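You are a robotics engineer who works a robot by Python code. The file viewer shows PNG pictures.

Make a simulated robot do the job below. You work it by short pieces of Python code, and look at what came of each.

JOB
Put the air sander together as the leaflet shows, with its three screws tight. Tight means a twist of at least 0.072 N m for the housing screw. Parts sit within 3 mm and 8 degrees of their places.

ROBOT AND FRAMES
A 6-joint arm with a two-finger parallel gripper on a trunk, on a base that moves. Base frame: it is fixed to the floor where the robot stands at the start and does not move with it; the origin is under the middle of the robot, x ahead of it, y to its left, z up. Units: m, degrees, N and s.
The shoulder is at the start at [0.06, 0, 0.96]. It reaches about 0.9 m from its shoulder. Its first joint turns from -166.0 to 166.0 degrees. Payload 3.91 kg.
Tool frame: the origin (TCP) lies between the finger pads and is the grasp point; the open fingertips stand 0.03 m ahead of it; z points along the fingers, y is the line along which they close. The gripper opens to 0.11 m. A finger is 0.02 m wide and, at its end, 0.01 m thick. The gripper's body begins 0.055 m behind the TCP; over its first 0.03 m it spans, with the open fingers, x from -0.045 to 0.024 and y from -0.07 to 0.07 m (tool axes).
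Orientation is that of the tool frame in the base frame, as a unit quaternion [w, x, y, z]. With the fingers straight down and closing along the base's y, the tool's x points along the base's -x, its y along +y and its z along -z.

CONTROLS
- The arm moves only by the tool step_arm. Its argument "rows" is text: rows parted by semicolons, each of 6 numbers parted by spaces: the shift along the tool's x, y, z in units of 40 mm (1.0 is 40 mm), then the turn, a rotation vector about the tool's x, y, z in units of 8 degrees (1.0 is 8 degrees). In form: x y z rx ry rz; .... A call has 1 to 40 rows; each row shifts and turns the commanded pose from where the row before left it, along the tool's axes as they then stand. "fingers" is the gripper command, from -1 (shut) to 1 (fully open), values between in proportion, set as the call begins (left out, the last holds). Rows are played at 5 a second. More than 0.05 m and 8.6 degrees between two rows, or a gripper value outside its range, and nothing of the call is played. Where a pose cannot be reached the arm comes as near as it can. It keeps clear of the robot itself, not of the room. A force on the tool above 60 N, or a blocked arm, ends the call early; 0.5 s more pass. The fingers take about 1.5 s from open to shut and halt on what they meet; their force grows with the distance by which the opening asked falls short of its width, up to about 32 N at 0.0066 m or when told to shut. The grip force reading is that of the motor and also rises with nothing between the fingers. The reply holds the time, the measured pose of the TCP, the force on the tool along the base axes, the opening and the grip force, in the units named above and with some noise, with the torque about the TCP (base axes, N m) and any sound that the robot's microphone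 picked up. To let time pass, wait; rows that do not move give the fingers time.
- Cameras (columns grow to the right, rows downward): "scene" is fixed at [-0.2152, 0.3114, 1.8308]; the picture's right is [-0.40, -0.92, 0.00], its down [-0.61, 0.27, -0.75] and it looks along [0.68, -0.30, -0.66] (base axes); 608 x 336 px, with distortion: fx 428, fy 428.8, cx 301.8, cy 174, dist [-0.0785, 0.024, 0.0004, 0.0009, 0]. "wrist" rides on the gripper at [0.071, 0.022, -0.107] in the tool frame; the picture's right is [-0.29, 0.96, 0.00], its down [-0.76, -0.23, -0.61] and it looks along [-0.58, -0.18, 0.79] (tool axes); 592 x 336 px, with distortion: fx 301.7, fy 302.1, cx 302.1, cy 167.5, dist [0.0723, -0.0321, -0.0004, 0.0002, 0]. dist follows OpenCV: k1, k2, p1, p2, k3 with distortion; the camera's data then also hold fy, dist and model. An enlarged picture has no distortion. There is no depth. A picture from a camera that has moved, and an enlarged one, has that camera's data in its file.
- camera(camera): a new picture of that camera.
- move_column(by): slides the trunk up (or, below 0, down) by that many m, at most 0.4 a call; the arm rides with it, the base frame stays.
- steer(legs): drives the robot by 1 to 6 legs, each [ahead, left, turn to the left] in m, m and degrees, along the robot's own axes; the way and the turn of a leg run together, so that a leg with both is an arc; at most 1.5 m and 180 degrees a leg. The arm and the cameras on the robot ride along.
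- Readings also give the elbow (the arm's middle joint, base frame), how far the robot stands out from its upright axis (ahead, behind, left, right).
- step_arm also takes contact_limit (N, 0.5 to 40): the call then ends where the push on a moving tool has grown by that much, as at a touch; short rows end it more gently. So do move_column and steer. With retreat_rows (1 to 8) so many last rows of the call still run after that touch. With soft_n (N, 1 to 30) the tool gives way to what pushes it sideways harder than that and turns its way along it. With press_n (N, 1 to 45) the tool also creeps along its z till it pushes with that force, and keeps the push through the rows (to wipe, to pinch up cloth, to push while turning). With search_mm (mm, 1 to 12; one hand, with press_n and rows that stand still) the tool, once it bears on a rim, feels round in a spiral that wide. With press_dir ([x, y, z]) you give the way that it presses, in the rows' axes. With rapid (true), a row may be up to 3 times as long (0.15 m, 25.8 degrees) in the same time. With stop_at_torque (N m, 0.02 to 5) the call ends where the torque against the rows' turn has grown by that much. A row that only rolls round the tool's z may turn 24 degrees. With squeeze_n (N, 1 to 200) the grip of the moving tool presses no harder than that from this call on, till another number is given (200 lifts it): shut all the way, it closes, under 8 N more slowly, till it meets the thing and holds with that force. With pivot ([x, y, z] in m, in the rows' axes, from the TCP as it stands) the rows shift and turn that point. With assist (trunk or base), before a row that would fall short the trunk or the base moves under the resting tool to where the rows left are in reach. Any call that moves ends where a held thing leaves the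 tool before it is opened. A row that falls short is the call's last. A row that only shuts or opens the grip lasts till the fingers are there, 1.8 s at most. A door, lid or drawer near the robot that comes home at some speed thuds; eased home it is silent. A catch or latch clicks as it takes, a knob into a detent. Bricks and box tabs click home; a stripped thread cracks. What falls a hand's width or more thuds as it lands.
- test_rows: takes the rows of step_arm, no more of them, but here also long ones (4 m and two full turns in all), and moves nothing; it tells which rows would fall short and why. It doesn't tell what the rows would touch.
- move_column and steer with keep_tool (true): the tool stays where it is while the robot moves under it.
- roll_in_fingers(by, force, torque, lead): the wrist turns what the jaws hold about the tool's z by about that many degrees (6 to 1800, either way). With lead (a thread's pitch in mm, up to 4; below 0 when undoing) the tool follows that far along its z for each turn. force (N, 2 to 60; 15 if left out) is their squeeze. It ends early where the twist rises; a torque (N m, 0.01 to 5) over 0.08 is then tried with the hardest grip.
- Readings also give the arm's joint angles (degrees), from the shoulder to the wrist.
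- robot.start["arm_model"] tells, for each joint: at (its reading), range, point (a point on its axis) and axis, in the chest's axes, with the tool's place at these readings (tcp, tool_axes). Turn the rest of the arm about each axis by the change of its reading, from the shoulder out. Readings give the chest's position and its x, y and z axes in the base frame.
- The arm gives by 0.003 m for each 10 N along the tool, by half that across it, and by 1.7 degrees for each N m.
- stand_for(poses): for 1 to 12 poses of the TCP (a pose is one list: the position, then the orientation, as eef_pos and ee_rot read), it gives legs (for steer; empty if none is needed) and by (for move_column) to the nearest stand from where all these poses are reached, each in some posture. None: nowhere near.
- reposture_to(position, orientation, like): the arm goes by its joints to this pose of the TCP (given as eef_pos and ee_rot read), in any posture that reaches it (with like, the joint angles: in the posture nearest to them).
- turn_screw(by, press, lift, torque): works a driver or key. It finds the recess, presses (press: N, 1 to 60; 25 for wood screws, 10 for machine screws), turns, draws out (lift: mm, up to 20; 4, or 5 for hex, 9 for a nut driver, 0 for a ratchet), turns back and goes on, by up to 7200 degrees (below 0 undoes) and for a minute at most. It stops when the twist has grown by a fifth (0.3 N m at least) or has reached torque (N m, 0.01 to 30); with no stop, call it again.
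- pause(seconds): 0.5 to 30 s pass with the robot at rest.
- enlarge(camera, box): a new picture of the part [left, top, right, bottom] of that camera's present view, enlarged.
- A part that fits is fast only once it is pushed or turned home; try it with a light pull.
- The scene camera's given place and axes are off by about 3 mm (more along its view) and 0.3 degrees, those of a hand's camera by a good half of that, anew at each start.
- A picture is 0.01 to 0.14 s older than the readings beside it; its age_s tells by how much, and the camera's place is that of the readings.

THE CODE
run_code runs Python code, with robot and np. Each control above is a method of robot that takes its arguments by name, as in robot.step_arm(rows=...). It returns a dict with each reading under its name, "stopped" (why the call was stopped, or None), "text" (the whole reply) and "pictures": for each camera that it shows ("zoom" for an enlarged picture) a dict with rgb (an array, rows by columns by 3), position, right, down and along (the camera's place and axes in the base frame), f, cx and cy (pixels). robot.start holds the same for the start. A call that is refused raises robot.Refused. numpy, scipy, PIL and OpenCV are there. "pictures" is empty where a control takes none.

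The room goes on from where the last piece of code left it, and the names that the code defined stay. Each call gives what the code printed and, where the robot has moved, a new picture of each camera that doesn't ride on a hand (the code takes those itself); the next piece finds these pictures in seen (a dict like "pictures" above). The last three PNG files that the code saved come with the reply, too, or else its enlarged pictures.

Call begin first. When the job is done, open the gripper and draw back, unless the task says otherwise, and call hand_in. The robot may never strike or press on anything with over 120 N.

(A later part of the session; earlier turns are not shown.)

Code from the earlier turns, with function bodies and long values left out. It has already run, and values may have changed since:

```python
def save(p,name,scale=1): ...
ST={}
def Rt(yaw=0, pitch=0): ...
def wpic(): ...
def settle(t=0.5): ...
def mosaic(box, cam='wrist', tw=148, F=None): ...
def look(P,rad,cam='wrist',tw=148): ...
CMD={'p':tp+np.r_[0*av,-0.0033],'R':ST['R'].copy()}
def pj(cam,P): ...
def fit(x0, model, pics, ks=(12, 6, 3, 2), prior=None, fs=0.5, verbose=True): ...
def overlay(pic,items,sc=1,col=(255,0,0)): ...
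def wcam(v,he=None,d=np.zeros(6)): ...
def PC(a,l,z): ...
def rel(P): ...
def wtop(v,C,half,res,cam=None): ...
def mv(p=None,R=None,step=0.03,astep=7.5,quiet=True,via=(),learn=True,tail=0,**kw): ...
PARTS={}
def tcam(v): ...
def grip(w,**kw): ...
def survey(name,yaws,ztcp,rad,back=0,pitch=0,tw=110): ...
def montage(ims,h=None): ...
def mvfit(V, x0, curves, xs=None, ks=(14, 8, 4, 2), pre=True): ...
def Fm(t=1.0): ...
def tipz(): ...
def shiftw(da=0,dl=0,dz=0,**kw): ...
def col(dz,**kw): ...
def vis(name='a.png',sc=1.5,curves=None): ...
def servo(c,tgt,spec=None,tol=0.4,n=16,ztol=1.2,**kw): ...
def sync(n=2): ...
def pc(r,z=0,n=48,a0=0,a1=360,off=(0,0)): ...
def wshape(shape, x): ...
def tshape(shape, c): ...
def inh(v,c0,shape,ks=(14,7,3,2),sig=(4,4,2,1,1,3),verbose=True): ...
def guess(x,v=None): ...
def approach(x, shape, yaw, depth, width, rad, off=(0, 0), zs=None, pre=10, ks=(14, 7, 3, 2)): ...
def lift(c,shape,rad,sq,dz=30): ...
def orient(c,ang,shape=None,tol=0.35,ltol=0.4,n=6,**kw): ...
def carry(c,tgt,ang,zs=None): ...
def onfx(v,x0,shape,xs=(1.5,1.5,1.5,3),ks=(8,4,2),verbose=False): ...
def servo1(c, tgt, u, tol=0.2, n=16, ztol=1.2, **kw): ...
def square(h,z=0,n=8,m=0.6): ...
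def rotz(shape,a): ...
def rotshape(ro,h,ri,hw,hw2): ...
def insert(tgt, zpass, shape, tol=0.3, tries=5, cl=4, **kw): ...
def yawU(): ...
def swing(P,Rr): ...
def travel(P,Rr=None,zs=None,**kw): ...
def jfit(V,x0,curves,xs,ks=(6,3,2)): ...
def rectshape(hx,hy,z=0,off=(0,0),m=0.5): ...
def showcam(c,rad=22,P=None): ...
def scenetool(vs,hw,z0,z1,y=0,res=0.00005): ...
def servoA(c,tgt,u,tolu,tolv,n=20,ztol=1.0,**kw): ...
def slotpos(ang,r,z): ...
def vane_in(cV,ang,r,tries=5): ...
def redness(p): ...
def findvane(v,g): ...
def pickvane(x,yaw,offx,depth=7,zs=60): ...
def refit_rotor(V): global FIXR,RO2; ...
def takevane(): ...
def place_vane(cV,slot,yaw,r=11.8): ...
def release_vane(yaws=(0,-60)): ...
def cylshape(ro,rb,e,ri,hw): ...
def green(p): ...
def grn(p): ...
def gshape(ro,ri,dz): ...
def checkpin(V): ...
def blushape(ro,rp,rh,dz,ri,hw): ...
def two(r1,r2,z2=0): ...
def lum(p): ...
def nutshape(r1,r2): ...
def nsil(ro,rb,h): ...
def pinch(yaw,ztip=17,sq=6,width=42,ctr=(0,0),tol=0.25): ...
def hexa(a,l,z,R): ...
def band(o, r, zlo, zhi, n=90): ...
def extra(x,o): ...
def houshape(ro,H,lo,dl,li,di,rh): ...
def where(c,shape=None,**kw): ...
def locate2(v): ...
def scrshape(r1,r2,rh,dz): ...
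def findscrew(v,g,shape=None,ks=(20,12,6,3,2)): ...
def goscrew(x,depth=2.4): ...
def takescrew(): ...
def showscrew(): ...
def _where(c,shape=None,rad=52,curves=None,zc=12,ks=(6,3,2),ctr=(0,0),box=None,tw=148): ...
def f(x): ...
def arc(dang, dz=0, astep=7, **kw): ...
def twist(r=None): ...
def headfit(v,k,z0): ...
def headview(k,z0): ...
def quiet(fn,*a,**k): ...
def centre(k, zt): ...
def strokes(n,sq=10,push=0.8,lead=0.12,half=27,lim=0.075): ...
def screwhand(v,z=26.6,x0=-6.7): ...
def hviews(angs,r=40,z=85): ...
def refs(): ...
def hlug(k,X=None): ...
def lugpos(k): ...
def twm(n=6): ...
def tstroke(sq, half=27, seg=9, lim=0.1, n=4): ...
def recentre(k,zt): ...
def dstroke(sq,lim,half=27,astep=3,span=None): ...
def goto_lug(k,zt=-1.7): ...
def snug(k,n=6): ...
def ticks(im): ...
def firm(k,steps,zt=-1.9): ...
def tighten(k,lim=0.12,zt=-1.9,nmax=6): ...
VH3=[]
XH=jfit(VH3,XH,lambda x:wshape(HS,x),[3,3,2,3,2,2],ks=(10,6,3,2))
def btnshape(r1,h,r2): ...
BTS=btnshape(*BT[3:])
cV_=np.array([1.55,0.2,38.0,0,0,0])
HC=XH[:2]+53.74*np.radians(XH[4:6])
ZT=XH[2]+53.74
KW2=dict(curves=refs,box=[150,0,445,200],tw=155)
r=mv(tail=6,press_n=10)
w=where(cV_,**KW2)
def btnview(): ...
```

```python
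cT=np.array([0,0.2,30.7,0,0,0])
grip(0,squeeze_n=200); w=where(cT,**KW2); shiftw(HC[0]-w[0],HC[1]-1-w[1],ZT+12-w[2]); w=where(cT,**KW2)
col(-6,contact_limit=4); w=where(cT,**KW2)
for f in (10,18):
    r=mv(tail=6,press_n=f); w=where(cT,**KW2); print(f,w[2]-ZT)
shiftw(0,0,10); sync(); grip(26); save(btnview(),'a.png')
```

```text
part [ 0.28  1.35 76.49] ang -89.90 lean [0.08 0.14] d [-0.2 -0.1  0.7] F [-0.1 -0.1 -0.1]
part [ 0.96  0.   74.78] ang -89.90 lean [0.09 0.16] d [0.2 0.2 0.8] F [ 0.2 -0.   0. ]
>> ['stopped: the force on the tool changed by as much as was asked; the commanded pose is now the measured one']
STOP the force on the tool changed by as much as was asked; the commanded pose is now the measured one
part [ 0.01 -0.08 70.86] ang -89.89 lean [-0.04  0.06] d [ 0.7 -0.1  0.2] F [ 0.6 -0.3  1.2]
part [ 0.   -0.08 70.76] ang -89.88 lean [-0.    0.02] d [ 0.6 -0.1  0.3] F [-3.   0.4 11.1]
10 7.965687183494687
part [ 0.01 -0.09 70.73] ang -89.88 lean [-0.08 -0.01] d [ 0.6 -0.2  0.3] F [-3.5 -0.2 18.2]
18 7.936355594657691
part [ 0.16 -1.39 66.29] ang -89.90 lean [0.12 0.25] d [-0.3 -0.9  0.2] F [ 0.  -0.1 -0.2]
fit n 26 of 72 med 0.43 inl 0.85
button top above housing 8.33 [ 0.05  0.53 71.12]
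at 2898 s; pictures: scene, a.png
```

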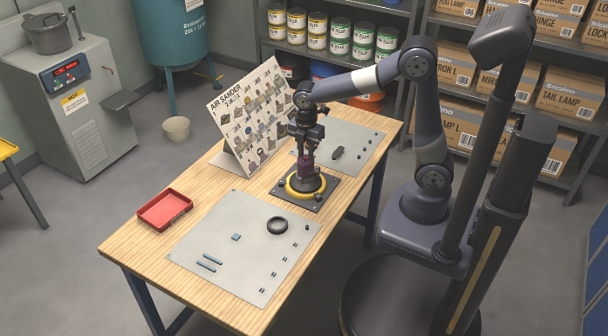

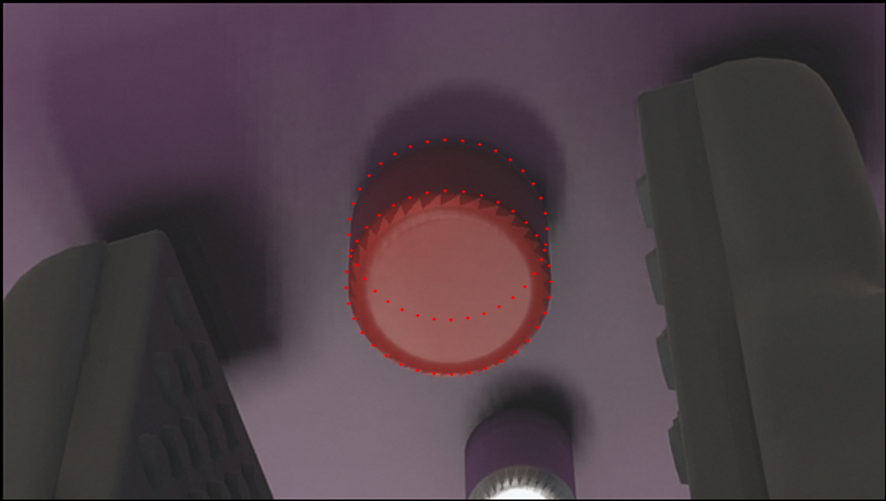

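```python
shiftw(0,0,35); grip(100); swing(PC(-10,120,140),Rt(30,0))
V=survey('grip',[60,0,-60],75,42)
save(montage([v['rgb'] for v in V[:2]]),'a.png'); save(montage([wtop(v,PC(*PARTS['grip']),0.042,0.0002) for v in V]),'b.png')
```

```text
at 2911 s; pictures: scene, a.png, b.png
```

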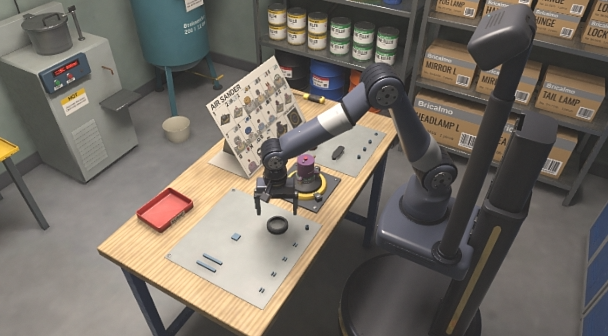

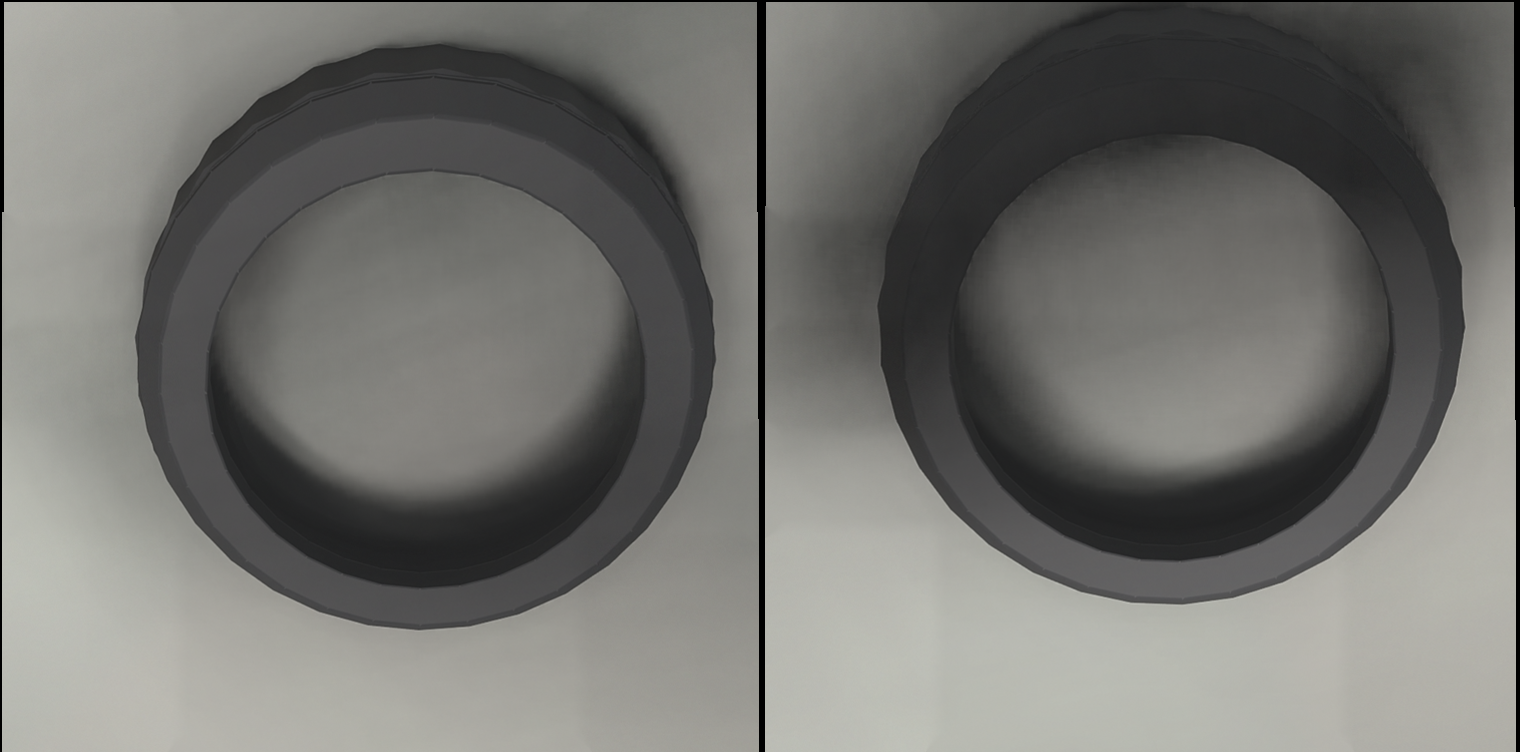

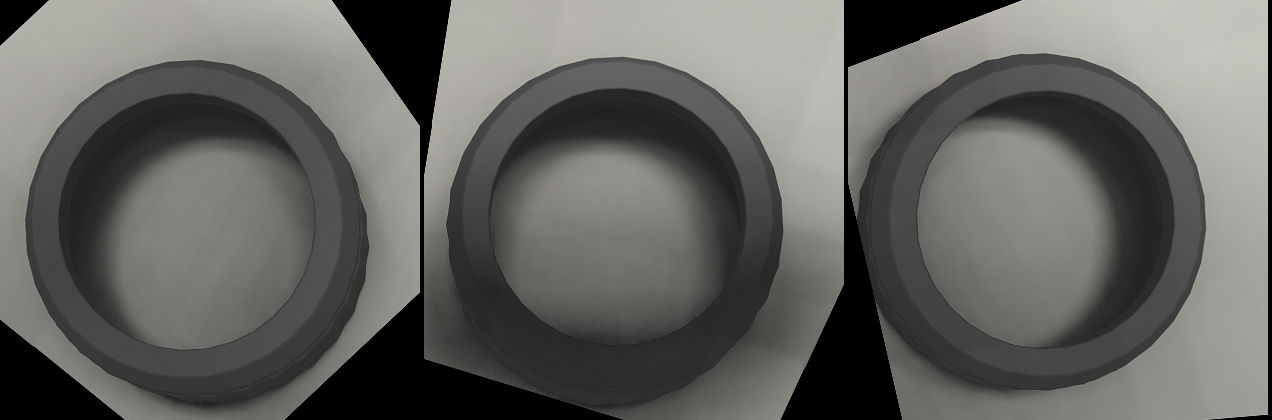

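```python
def ringshape(ri,ro,rs,ds): return [pc(ri,0,72),pc(ro,0,72),pc(rs,-ds,72)]
GR=mvfit(V,[-12.5,207.5,-43,25.2,30.7,33.6,3.5],lambda x:wshape(ringshape(*x[3:]),np.r_[x[:3],0]),xs=[4,4,4,1,1,1,1.5],ks=(16,8,4,2))
GRS=ringshape(*GR[3:])
save(montage([overlay(v,[(0,v['C'],*s) for s in wshape(GRS+[pc(34.5,-59.6-GR[2],72)],np.r_[GR[:3],0])],1) for v in (V[0],V[2])]),'a.png')
vs=look(PC(*GR[:3]),0.045,'scene',tw=101); save(vs,'b.png')
```

```text
fit n 369 of 648 med 0.28 inl 0.95
[-13.22 207.72 -42.1   25.23  30.47  33.56   3.71] view shifts [[0.5, 0.2, 0.3], [-0.2, 0.0, 0.0], [-0.3, -0.2, -0.3]]
at 2911 s; pictures: a.png, b.png
```

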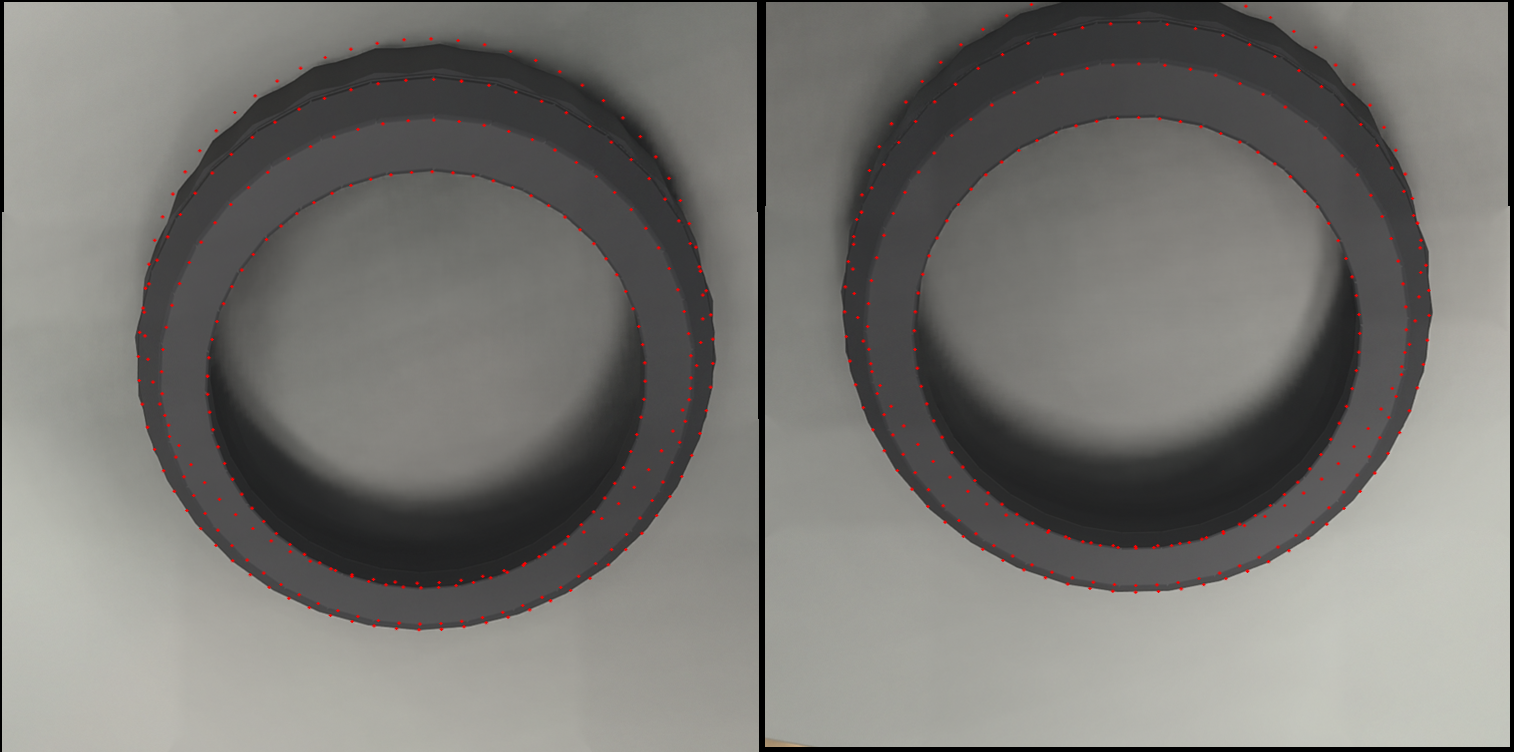

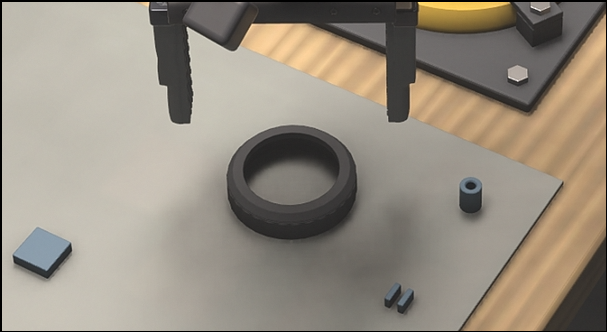

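```python
c=approach(np.r_[GR[:3],0],GRS,30,14,84,40,zs=70,pre=16); save(overlay(ST['v'],ST['v']['items'],1),'b.png')
if abs(c[1]-0.2)<1.3 and abs(c[0])<1.5: cG=lift(c,GRS,40,20,dz=30)
```

```text
fit n 84 of 216 med 0.35 inl 0.89
[ -1.58  -0.26  31.16  -0.08   0.24 149.97]
fit n 71 of 216 med 0.55 inl 0.80
[  0.44  -0.18  15.91   0.26  -0.14 149.97] tip [-12.3 208.6 -55.9] F [0.33, 0.07, 0.22]
p [0.6444 0.0119 0.8362] yaw 67.00 tilt [ 0.03 -0.25] F [0.9, -0.9, 2.0] M [-0.01, -0.01, -0.03] w 0.0669 gf 18.7 stop None
fit n 58 of 216 med 0.39 inl 0.83
[  0.39   0.11  15.41  -0.11  -0.76 149.96] w 0.0669 F [0.17, 0.09, -0.02]
at 2923 s; pictures: scene, b.png, a.png
```

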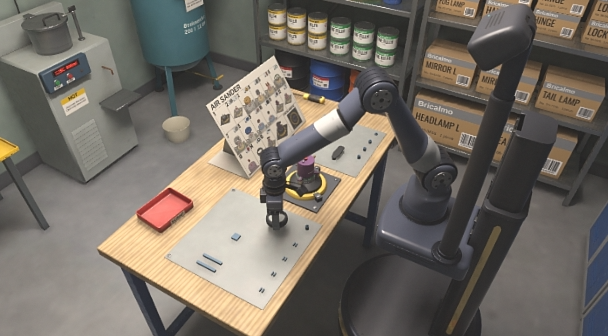

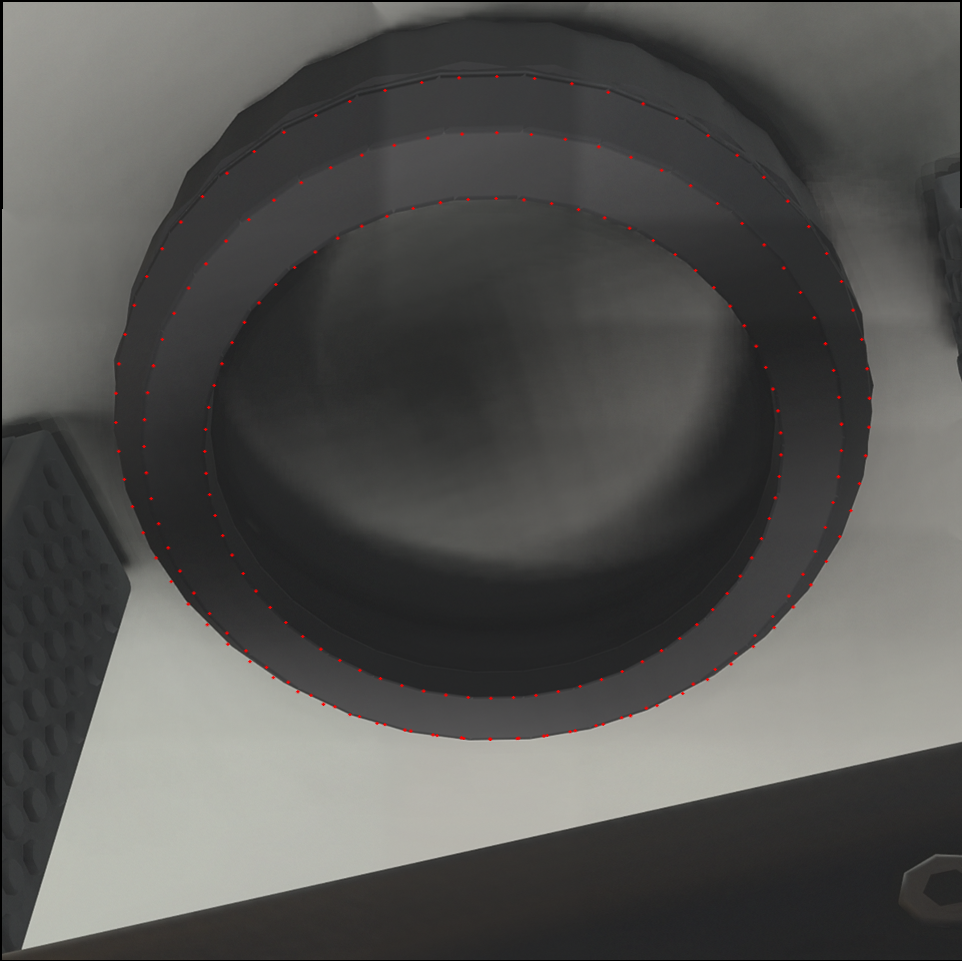

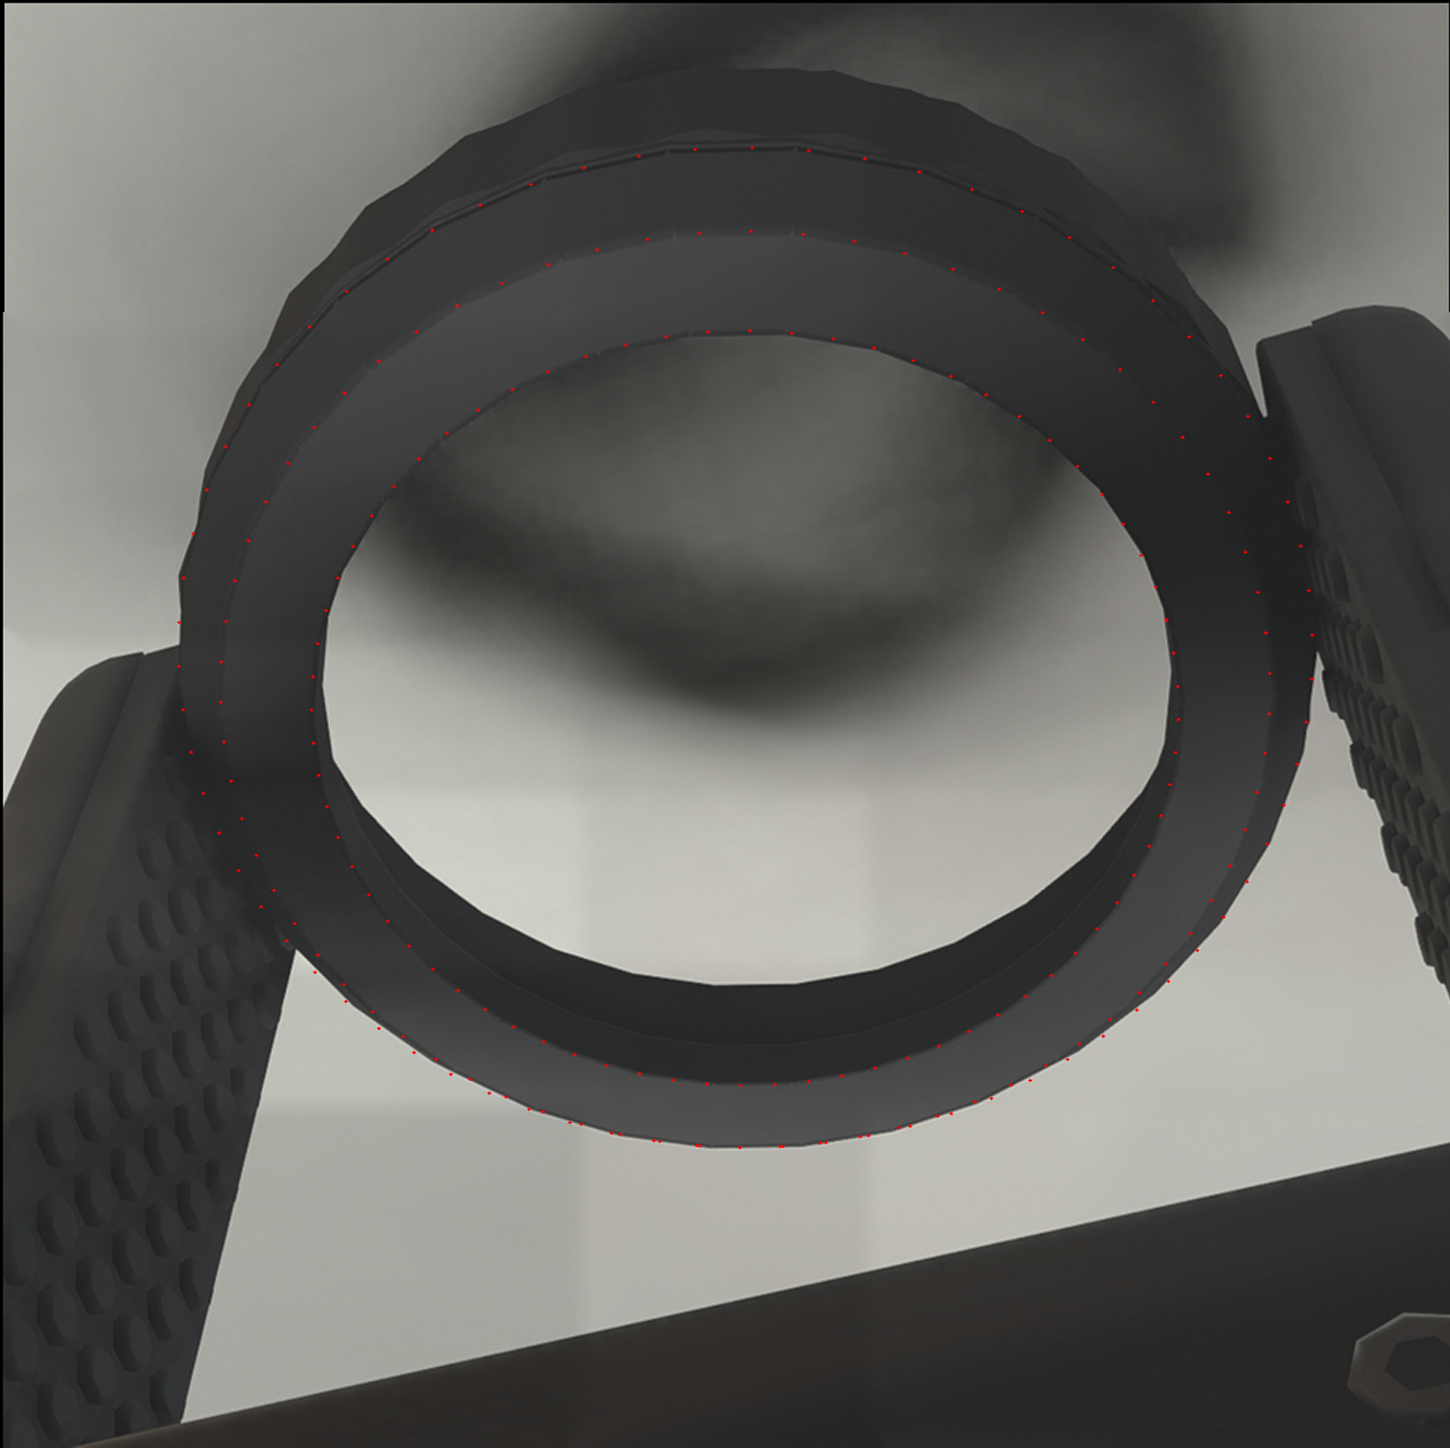

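```python
v=ST['v']; cam=tcam(v); cG=cG.copy(); cG[5]=0
f=lambda x:[(0,cam,*s) for s in tshape([pc(x[0],-17.5,24,150,240)],cG)]
xb=fit(np.array([29.8]),f,[v],ks=(16,8,3,2),prior=lambda x:(x-29.8)/2); print('bore',xb)
GRS2=[pc(GR[3],0,72),pc(GR[4],0,72),pc(GR[5],-GR[6],40,-80,100),pc(xb[0],-17.5,24,150,240)]
cG=inh(v,cG,GRS2,ks=(4,3,2),sig=(2,2,1,1,1,0.01)); print(cG.round(2))
KW3=dict(curves=refs,box=[130,0,470,230],tw=155)
carry(cG,[*HC,ZT+17.5+25],-90,zs=140); w=where(cG,GRS2,**KW3); orient(ST['c'],None,GRS2,**KW3); vis(curves=refs(),sc=1.2)
```

```text
fit n 20 of 24 med 0.26 inl 1.00
bore [29.9826]
fit n 60 of 208 med 0.35 inl 0.88
[ 0.37  0.06 15.46 -0.2  -0.8  -0.  ]
part [  0.86   0.76 104.4 ] ang -89.78 lean [ 0.02 -0.64] c [ 0.07  0.08 15.68 -0.05 -0.6   0.  ] d [-0.3 -0.1  0.7] F [-0.4  0.  -0.6]
part [  0.82   1.   104.81] ang -90.06 lean [-0.15 -0.14] c [ 0.05  0.07 15.71 -0.05 -0.62  0.  ] d [0.1 0.3 0.3] F [ 0.2 -0.2 -0.4]
at 2930 s; pictures: scene, a.png
```

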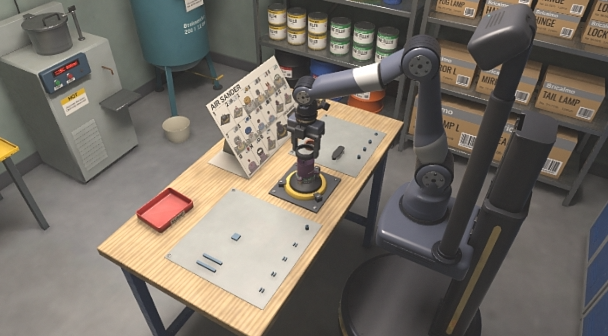

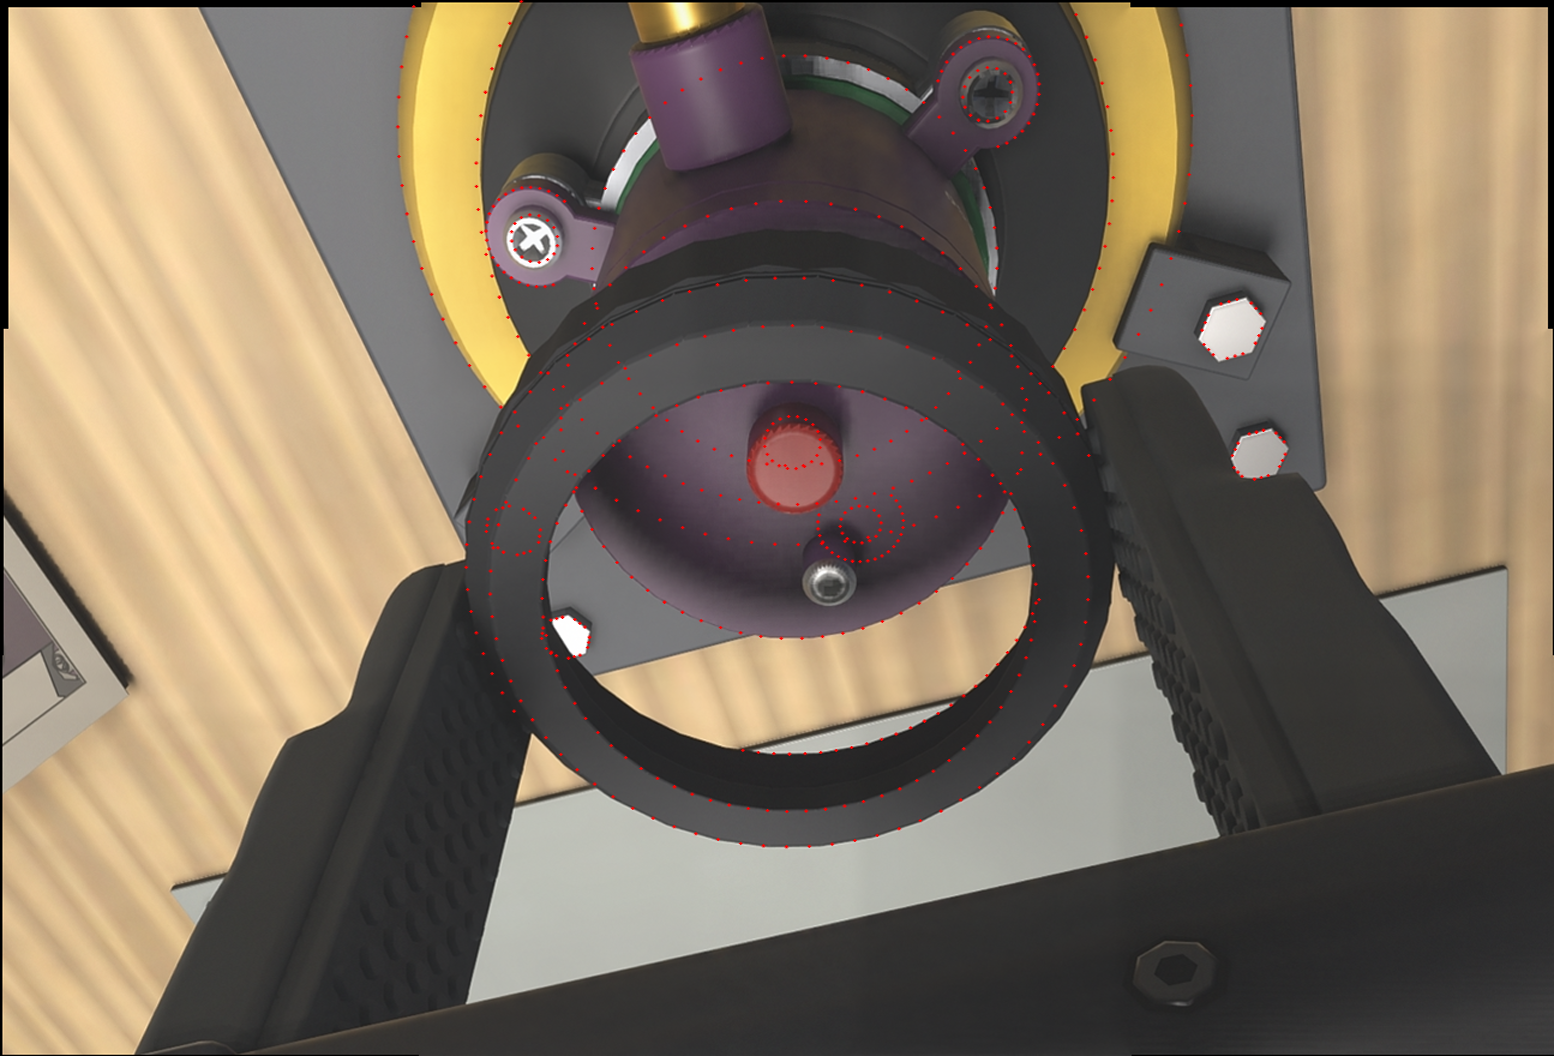

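```python
w=ST['w']; shiftw(HC[0]-w[0],HC[1]-w[1],ZT+17.5+4-w[2]); w=where(ST['c'],GRS2,**KW3)
servo(ST['c'],[*HC,ZT+17.5+2.6],GRS2,tol=0.35,**KW3)
col(-21,contact_limit=5); w=where(ST['c'],GRS2,**KW3); print('ring top above housing',w[2]-ZT); vis(curves=refs(),sc=1.2)
```

```text
part [-0.64  0.74 84.92] ang -90.01 lean [-0.09 -0.21] c [ 0.03  0.04 15.82 -0.18 -0.7   0.  ] d [ 0.7 -0.5  0.4] F [-0.2  0.1 -0.4]
part [ 0.93 -0.41 83.49] ang -90.00 lean [-0.04 -0.16] c [ 0.06  0.06 15.76 -0.17 -0.67  0.01] d [ 1.4 -0.2 -0.4] F [ 0.4 -0.2 -0.2]
part [ 0.84 -0.54 82.39] ang -89.98 lean [-0.02 -0.14] c [ 0.03  0.04 15.8  -0.2  -0.67  0.01] d [-0.  -1.3  0.2] F [ 0.3 -0.3  0.1]
part [ 1.46  0.46 83.09] ang -89.99 lean [-0.06 -0.06] c [ 0.04  0.04 15.78 -0.16 -0.67  0.  ] d [-0.8  0.9  1.2] F [-0.1 -0.1 -0.1]
part [ 0.48  0.58 82.36] ang -89.98 lean [-0.04 -0.21] c [ 0.05  0.05 15.77 -0.17 -0.68  0.  ] d [0.4 0.1 0.2] F [ 0.4  0.2 -0.1]
>> ['heard: snap', 'stopped: the force on the tool changed by as much as was asked; the commanded pose is now the measured one']
STOP the force on the tool changed by as much as was asked; the commanded pose is now the measured one
part [ 0.61  0.51 66.41] ang -89.94 lean [ 0.05 -0.42] c [ 0.12  0.07 15.7   0.06 -1.07  0.  ] d [-0.1  0.3  0.6] F [ 0.8 -0.7 -1. ]
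ring top above housing 3.6186412887116077
at 2939 s; pictures: scene, a.png
```

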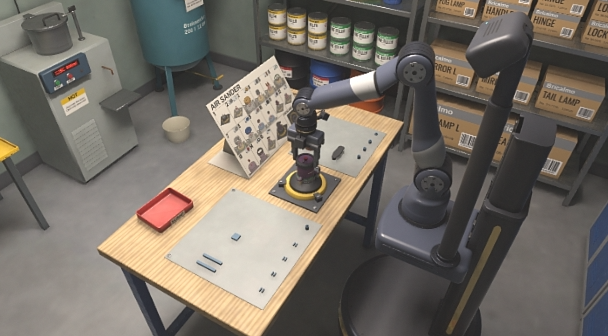

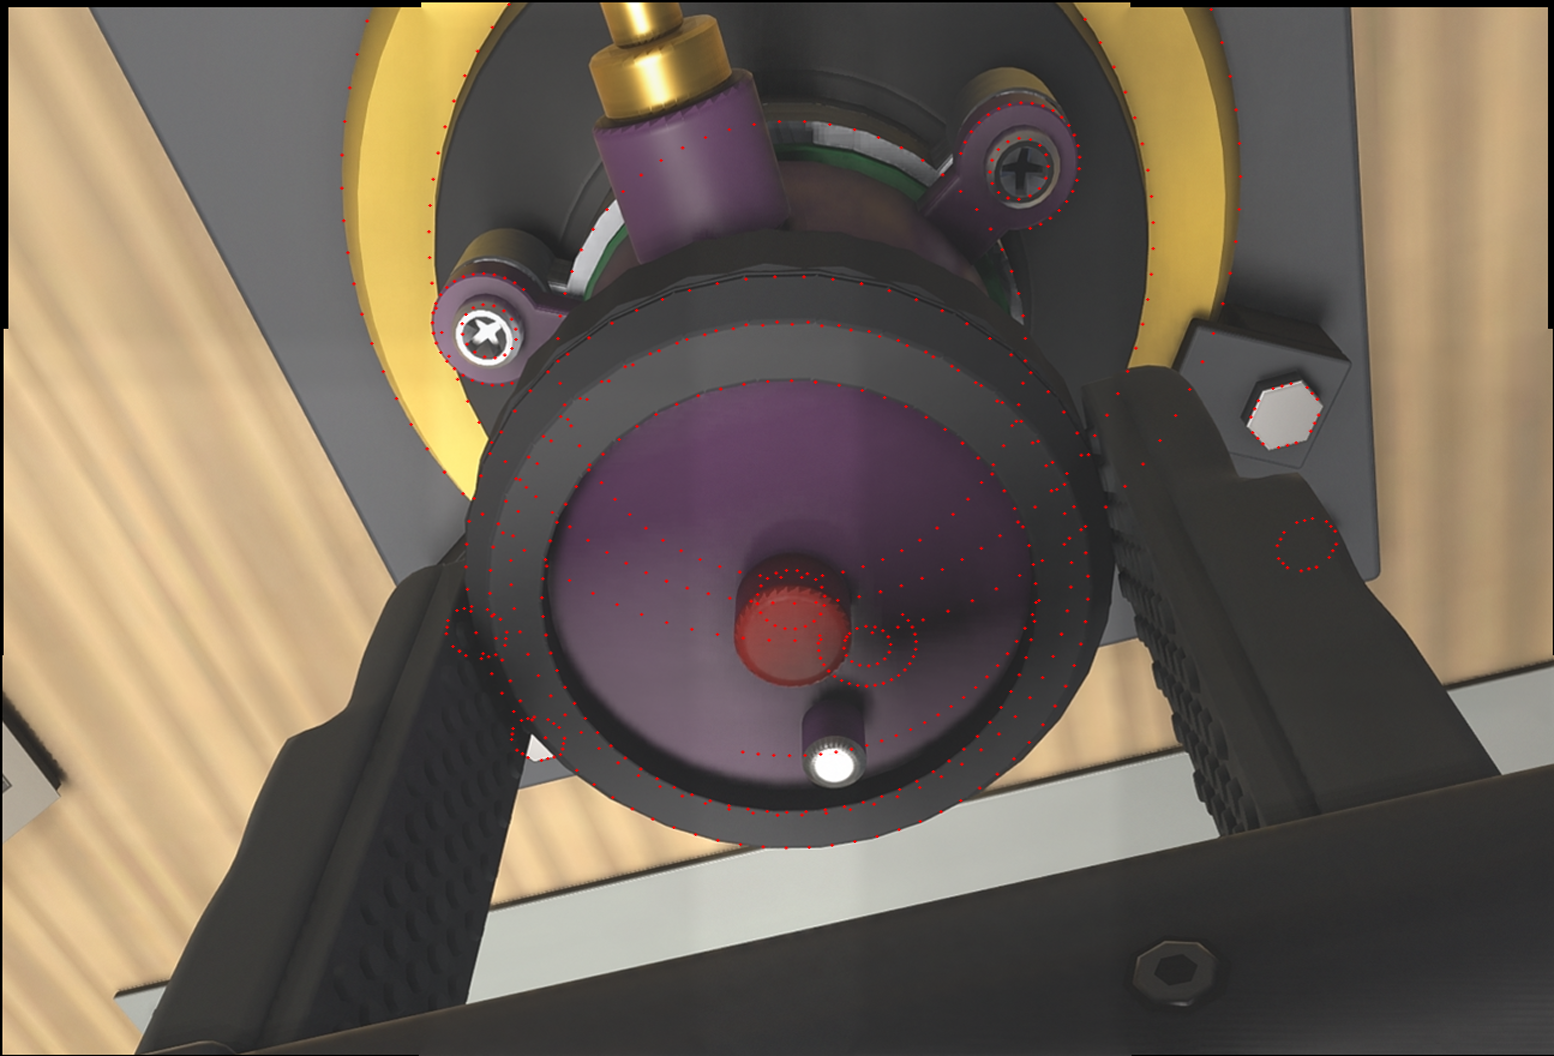

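```python
r=mv(tail=5,press_n=10); w=where(ST['c'],GRS2,**KW3); shiftw(0,0,3); print(Fm())
r=col(2,contact_limit=2.5); print(Fm()); w=where(ST['c'],GRS2,**KW3)
grip(88); sync(); shiftw(0,0,45); w=where(cT,**KW3); v=ST['v']
XG=jfit([v],[*HC,ZT+3.5,0,0,0],lambda x:wshape(GRS,x),[1,1,2,0.01,1,1]); print(XG.round(2),XG[2]-ZT); vis(curves=wshape(GRS,XG),sc=1.2)
```

```text
part [ 0.64  0.5  66.4 ] ang -89.94 lean [ 0.01 -0.49] c [ 0.11  0.08 15.75  0.07 -1.13 -0.  ] d [-0.1  0.3  0.7] F [ 0.1 -0.5 10.4]
[-0.47 -2.86  1.06]
>> ['stopped: the force on the tool changed by as much as was asked; the commanded pose is now the measured one']
STOP the force on the tool changed by as much as was asked; the commanded pose is now the measured one
[ 0.8  -0.19 -1.97]
part [ 0.63  0.52 66.51] ang -89.93 lean [ 0.05 -0.34] c [ 0.14  0.09 15.68  0.07 -1.03  0.  ] d [-0.1  0.3  0.7] F [ 0.6 -0.1 -1.9]
part [-0.58  0.75 96.29] ang -90.00 lean [0.05 0.81] d [0.7 0.1 0.7] F [-0.1 -0.1  0.2]
fit n 161 of 216 med 0.21 inl 0.93
[ 0.25  0.6  66.91  0.    0.06  0.32] 4.113553751255715
at 2946 s; pictures: scene, a.png
```

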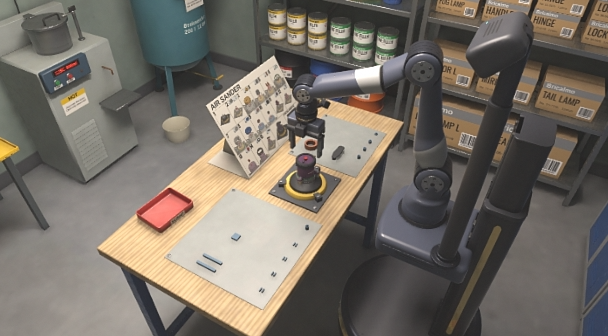

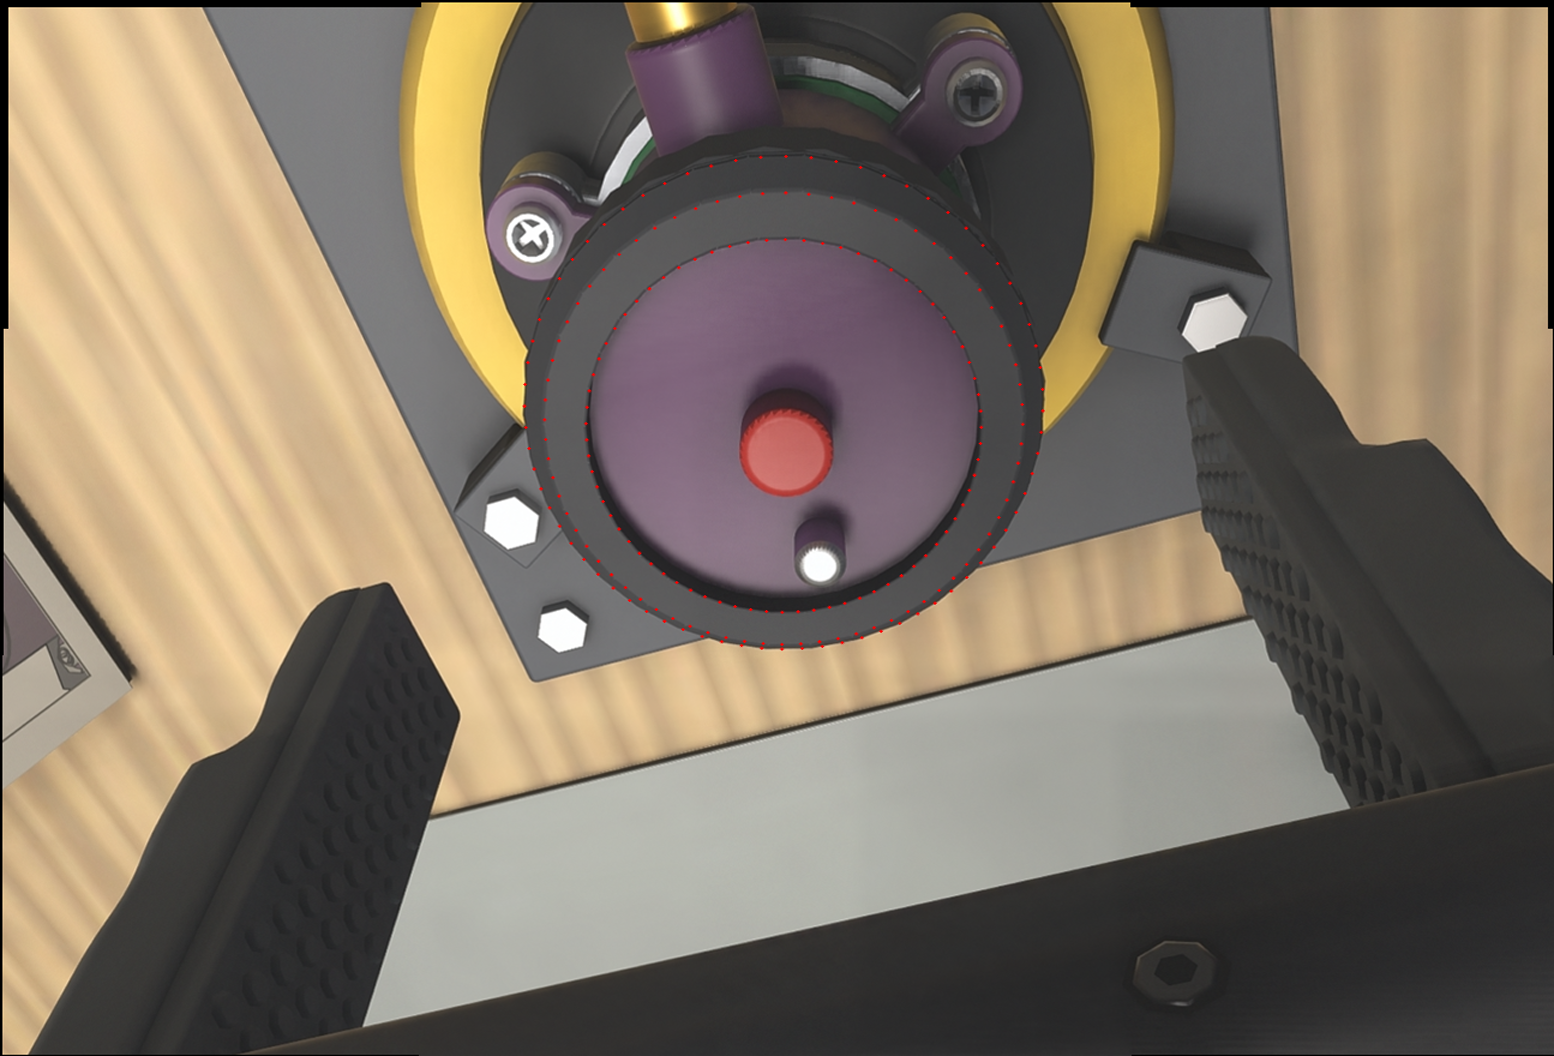

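```python
VG=[v]
for y in (10,-70):
    Rr=Rt(y,0); travel(PC(0,8,128),Rr,zs=130); settle(); v=mosaic([150,0,445,200],tw=155); locate2(v); VG.append(v)
XG=jfit(VG,XG,lambda x:wshape(GRS,x),[1,1,2,0.01,1,1]); print(XG.round(2),XG[2]-ZT)
PG=jfit(VG+VH3,[0.4,17.2,69.6,3.4],lambda x:wshape([pc(x[3],0,24)],np.r_[x[:3],0]),[2,2,2,0.2],ks=(4,3,2)); print(PG)
save(montage([overlay(dict(v),[(0,v['C'],*s) for s in wshape([pc(PG[3],0,24),pc(PG[3],ZT-PG[2],24)],np.r_[PG[:3],0])],1)[int(pj(v['C'],PC(*PG[:3])[None])[0][1])-80:int(pj(v['C'],PC(*PG[:3])[None])[0][1])+60,int(pj(v['C'],PC(*PG[:3])[None])[0][0])-60:int(pj(v['C'],PC(*PG[:3])[None])[0][0])+60] for v in VG+VH3]),'c.png',2)
grip(90); V=survey('lever',[-70,0,70,140],80,48)
save(montage([v['rgb'] for v in V[:2]]),'a.png'); save(montage([wtop(v,PC(*PARTS['lever']),0.048,0.00025) for v in V]),'b.png')
```

```text
fit n 364 of 648 med 0.37 inl 0.90
[ 0.29  0.53 67.   -0.    0.05  0.22] 4.202508119315588
fit n 86 of 144 med 0.23 inl 0.97
[ 0.4337 17.3371 69.7814  3.4662]
at 2968 s; pictures: scene, c.png, a.png, b.png
```

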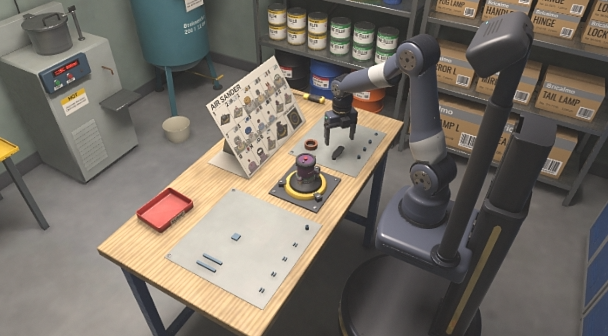

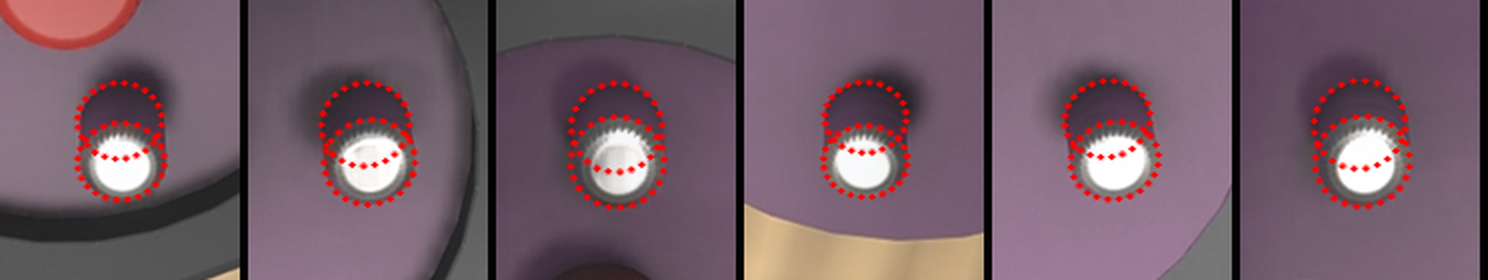

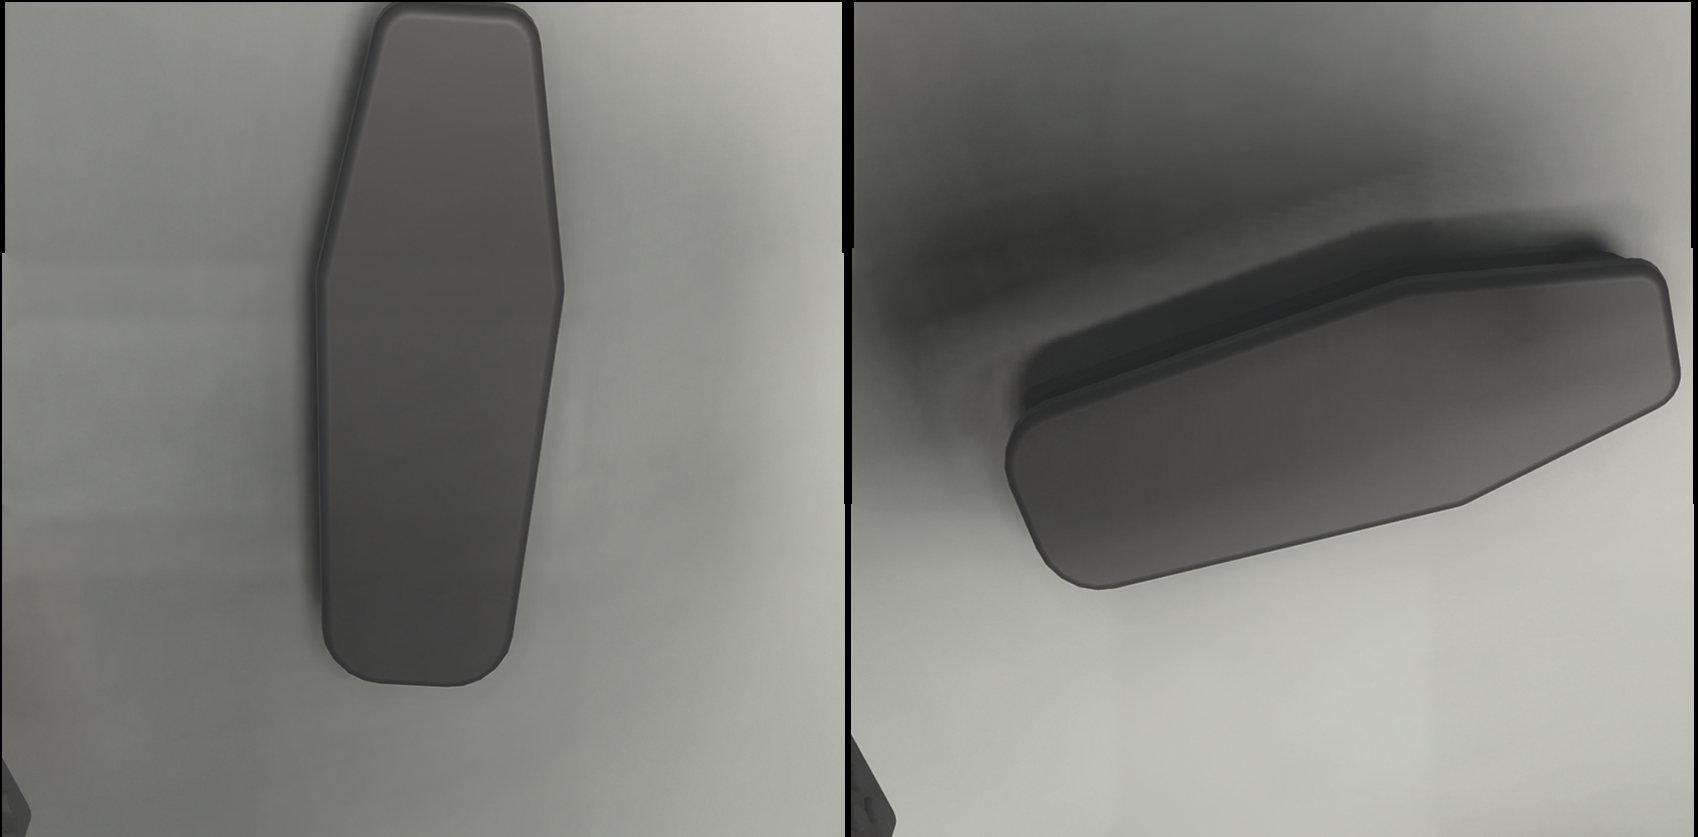

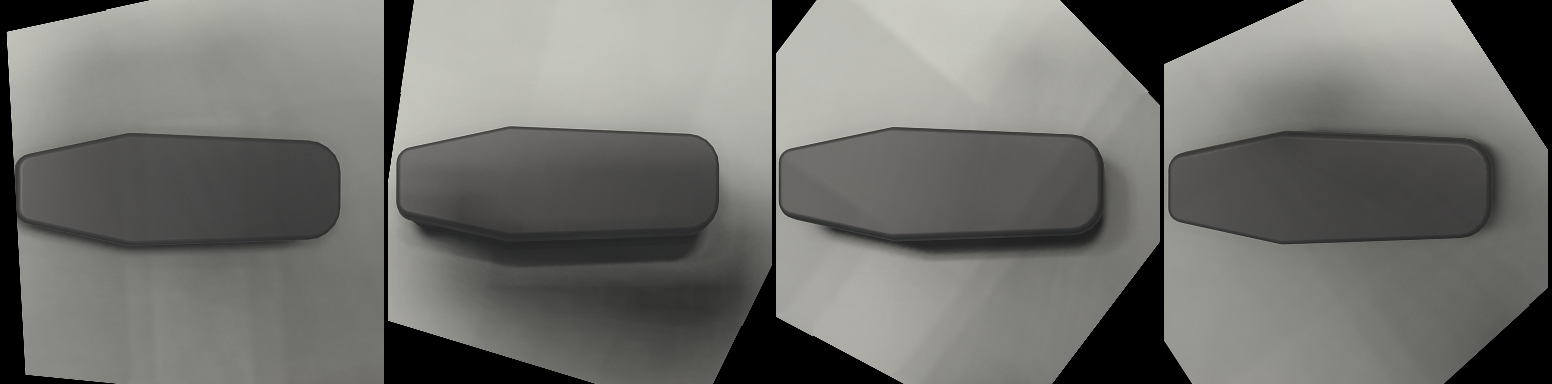

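```python
VL_=V
Lc=PC(-21,-217,-50)
Rr=Rt(0,35); travel(Lc-Rr[:,2]*0.095+[0,0,0.0],Rr,zs=60); settle(); print(rel(ST['p']),tipz(),rel(wpic()['position']))
vlow=look(Lc,0.048,tw=110); save(vlow,'a.png',1.5)
vs=look(Lc,0.05,'scene',tw=101); save(vs,'b.png',1.5)
```

```text
[ -76.9081 -217.1228   27.7276] [ -76.4793 -216.4132   -2.729 ] [-195.7549 -193.5529   73.2276]
at 2976 s; pictures: scene, a.png, b.png
```

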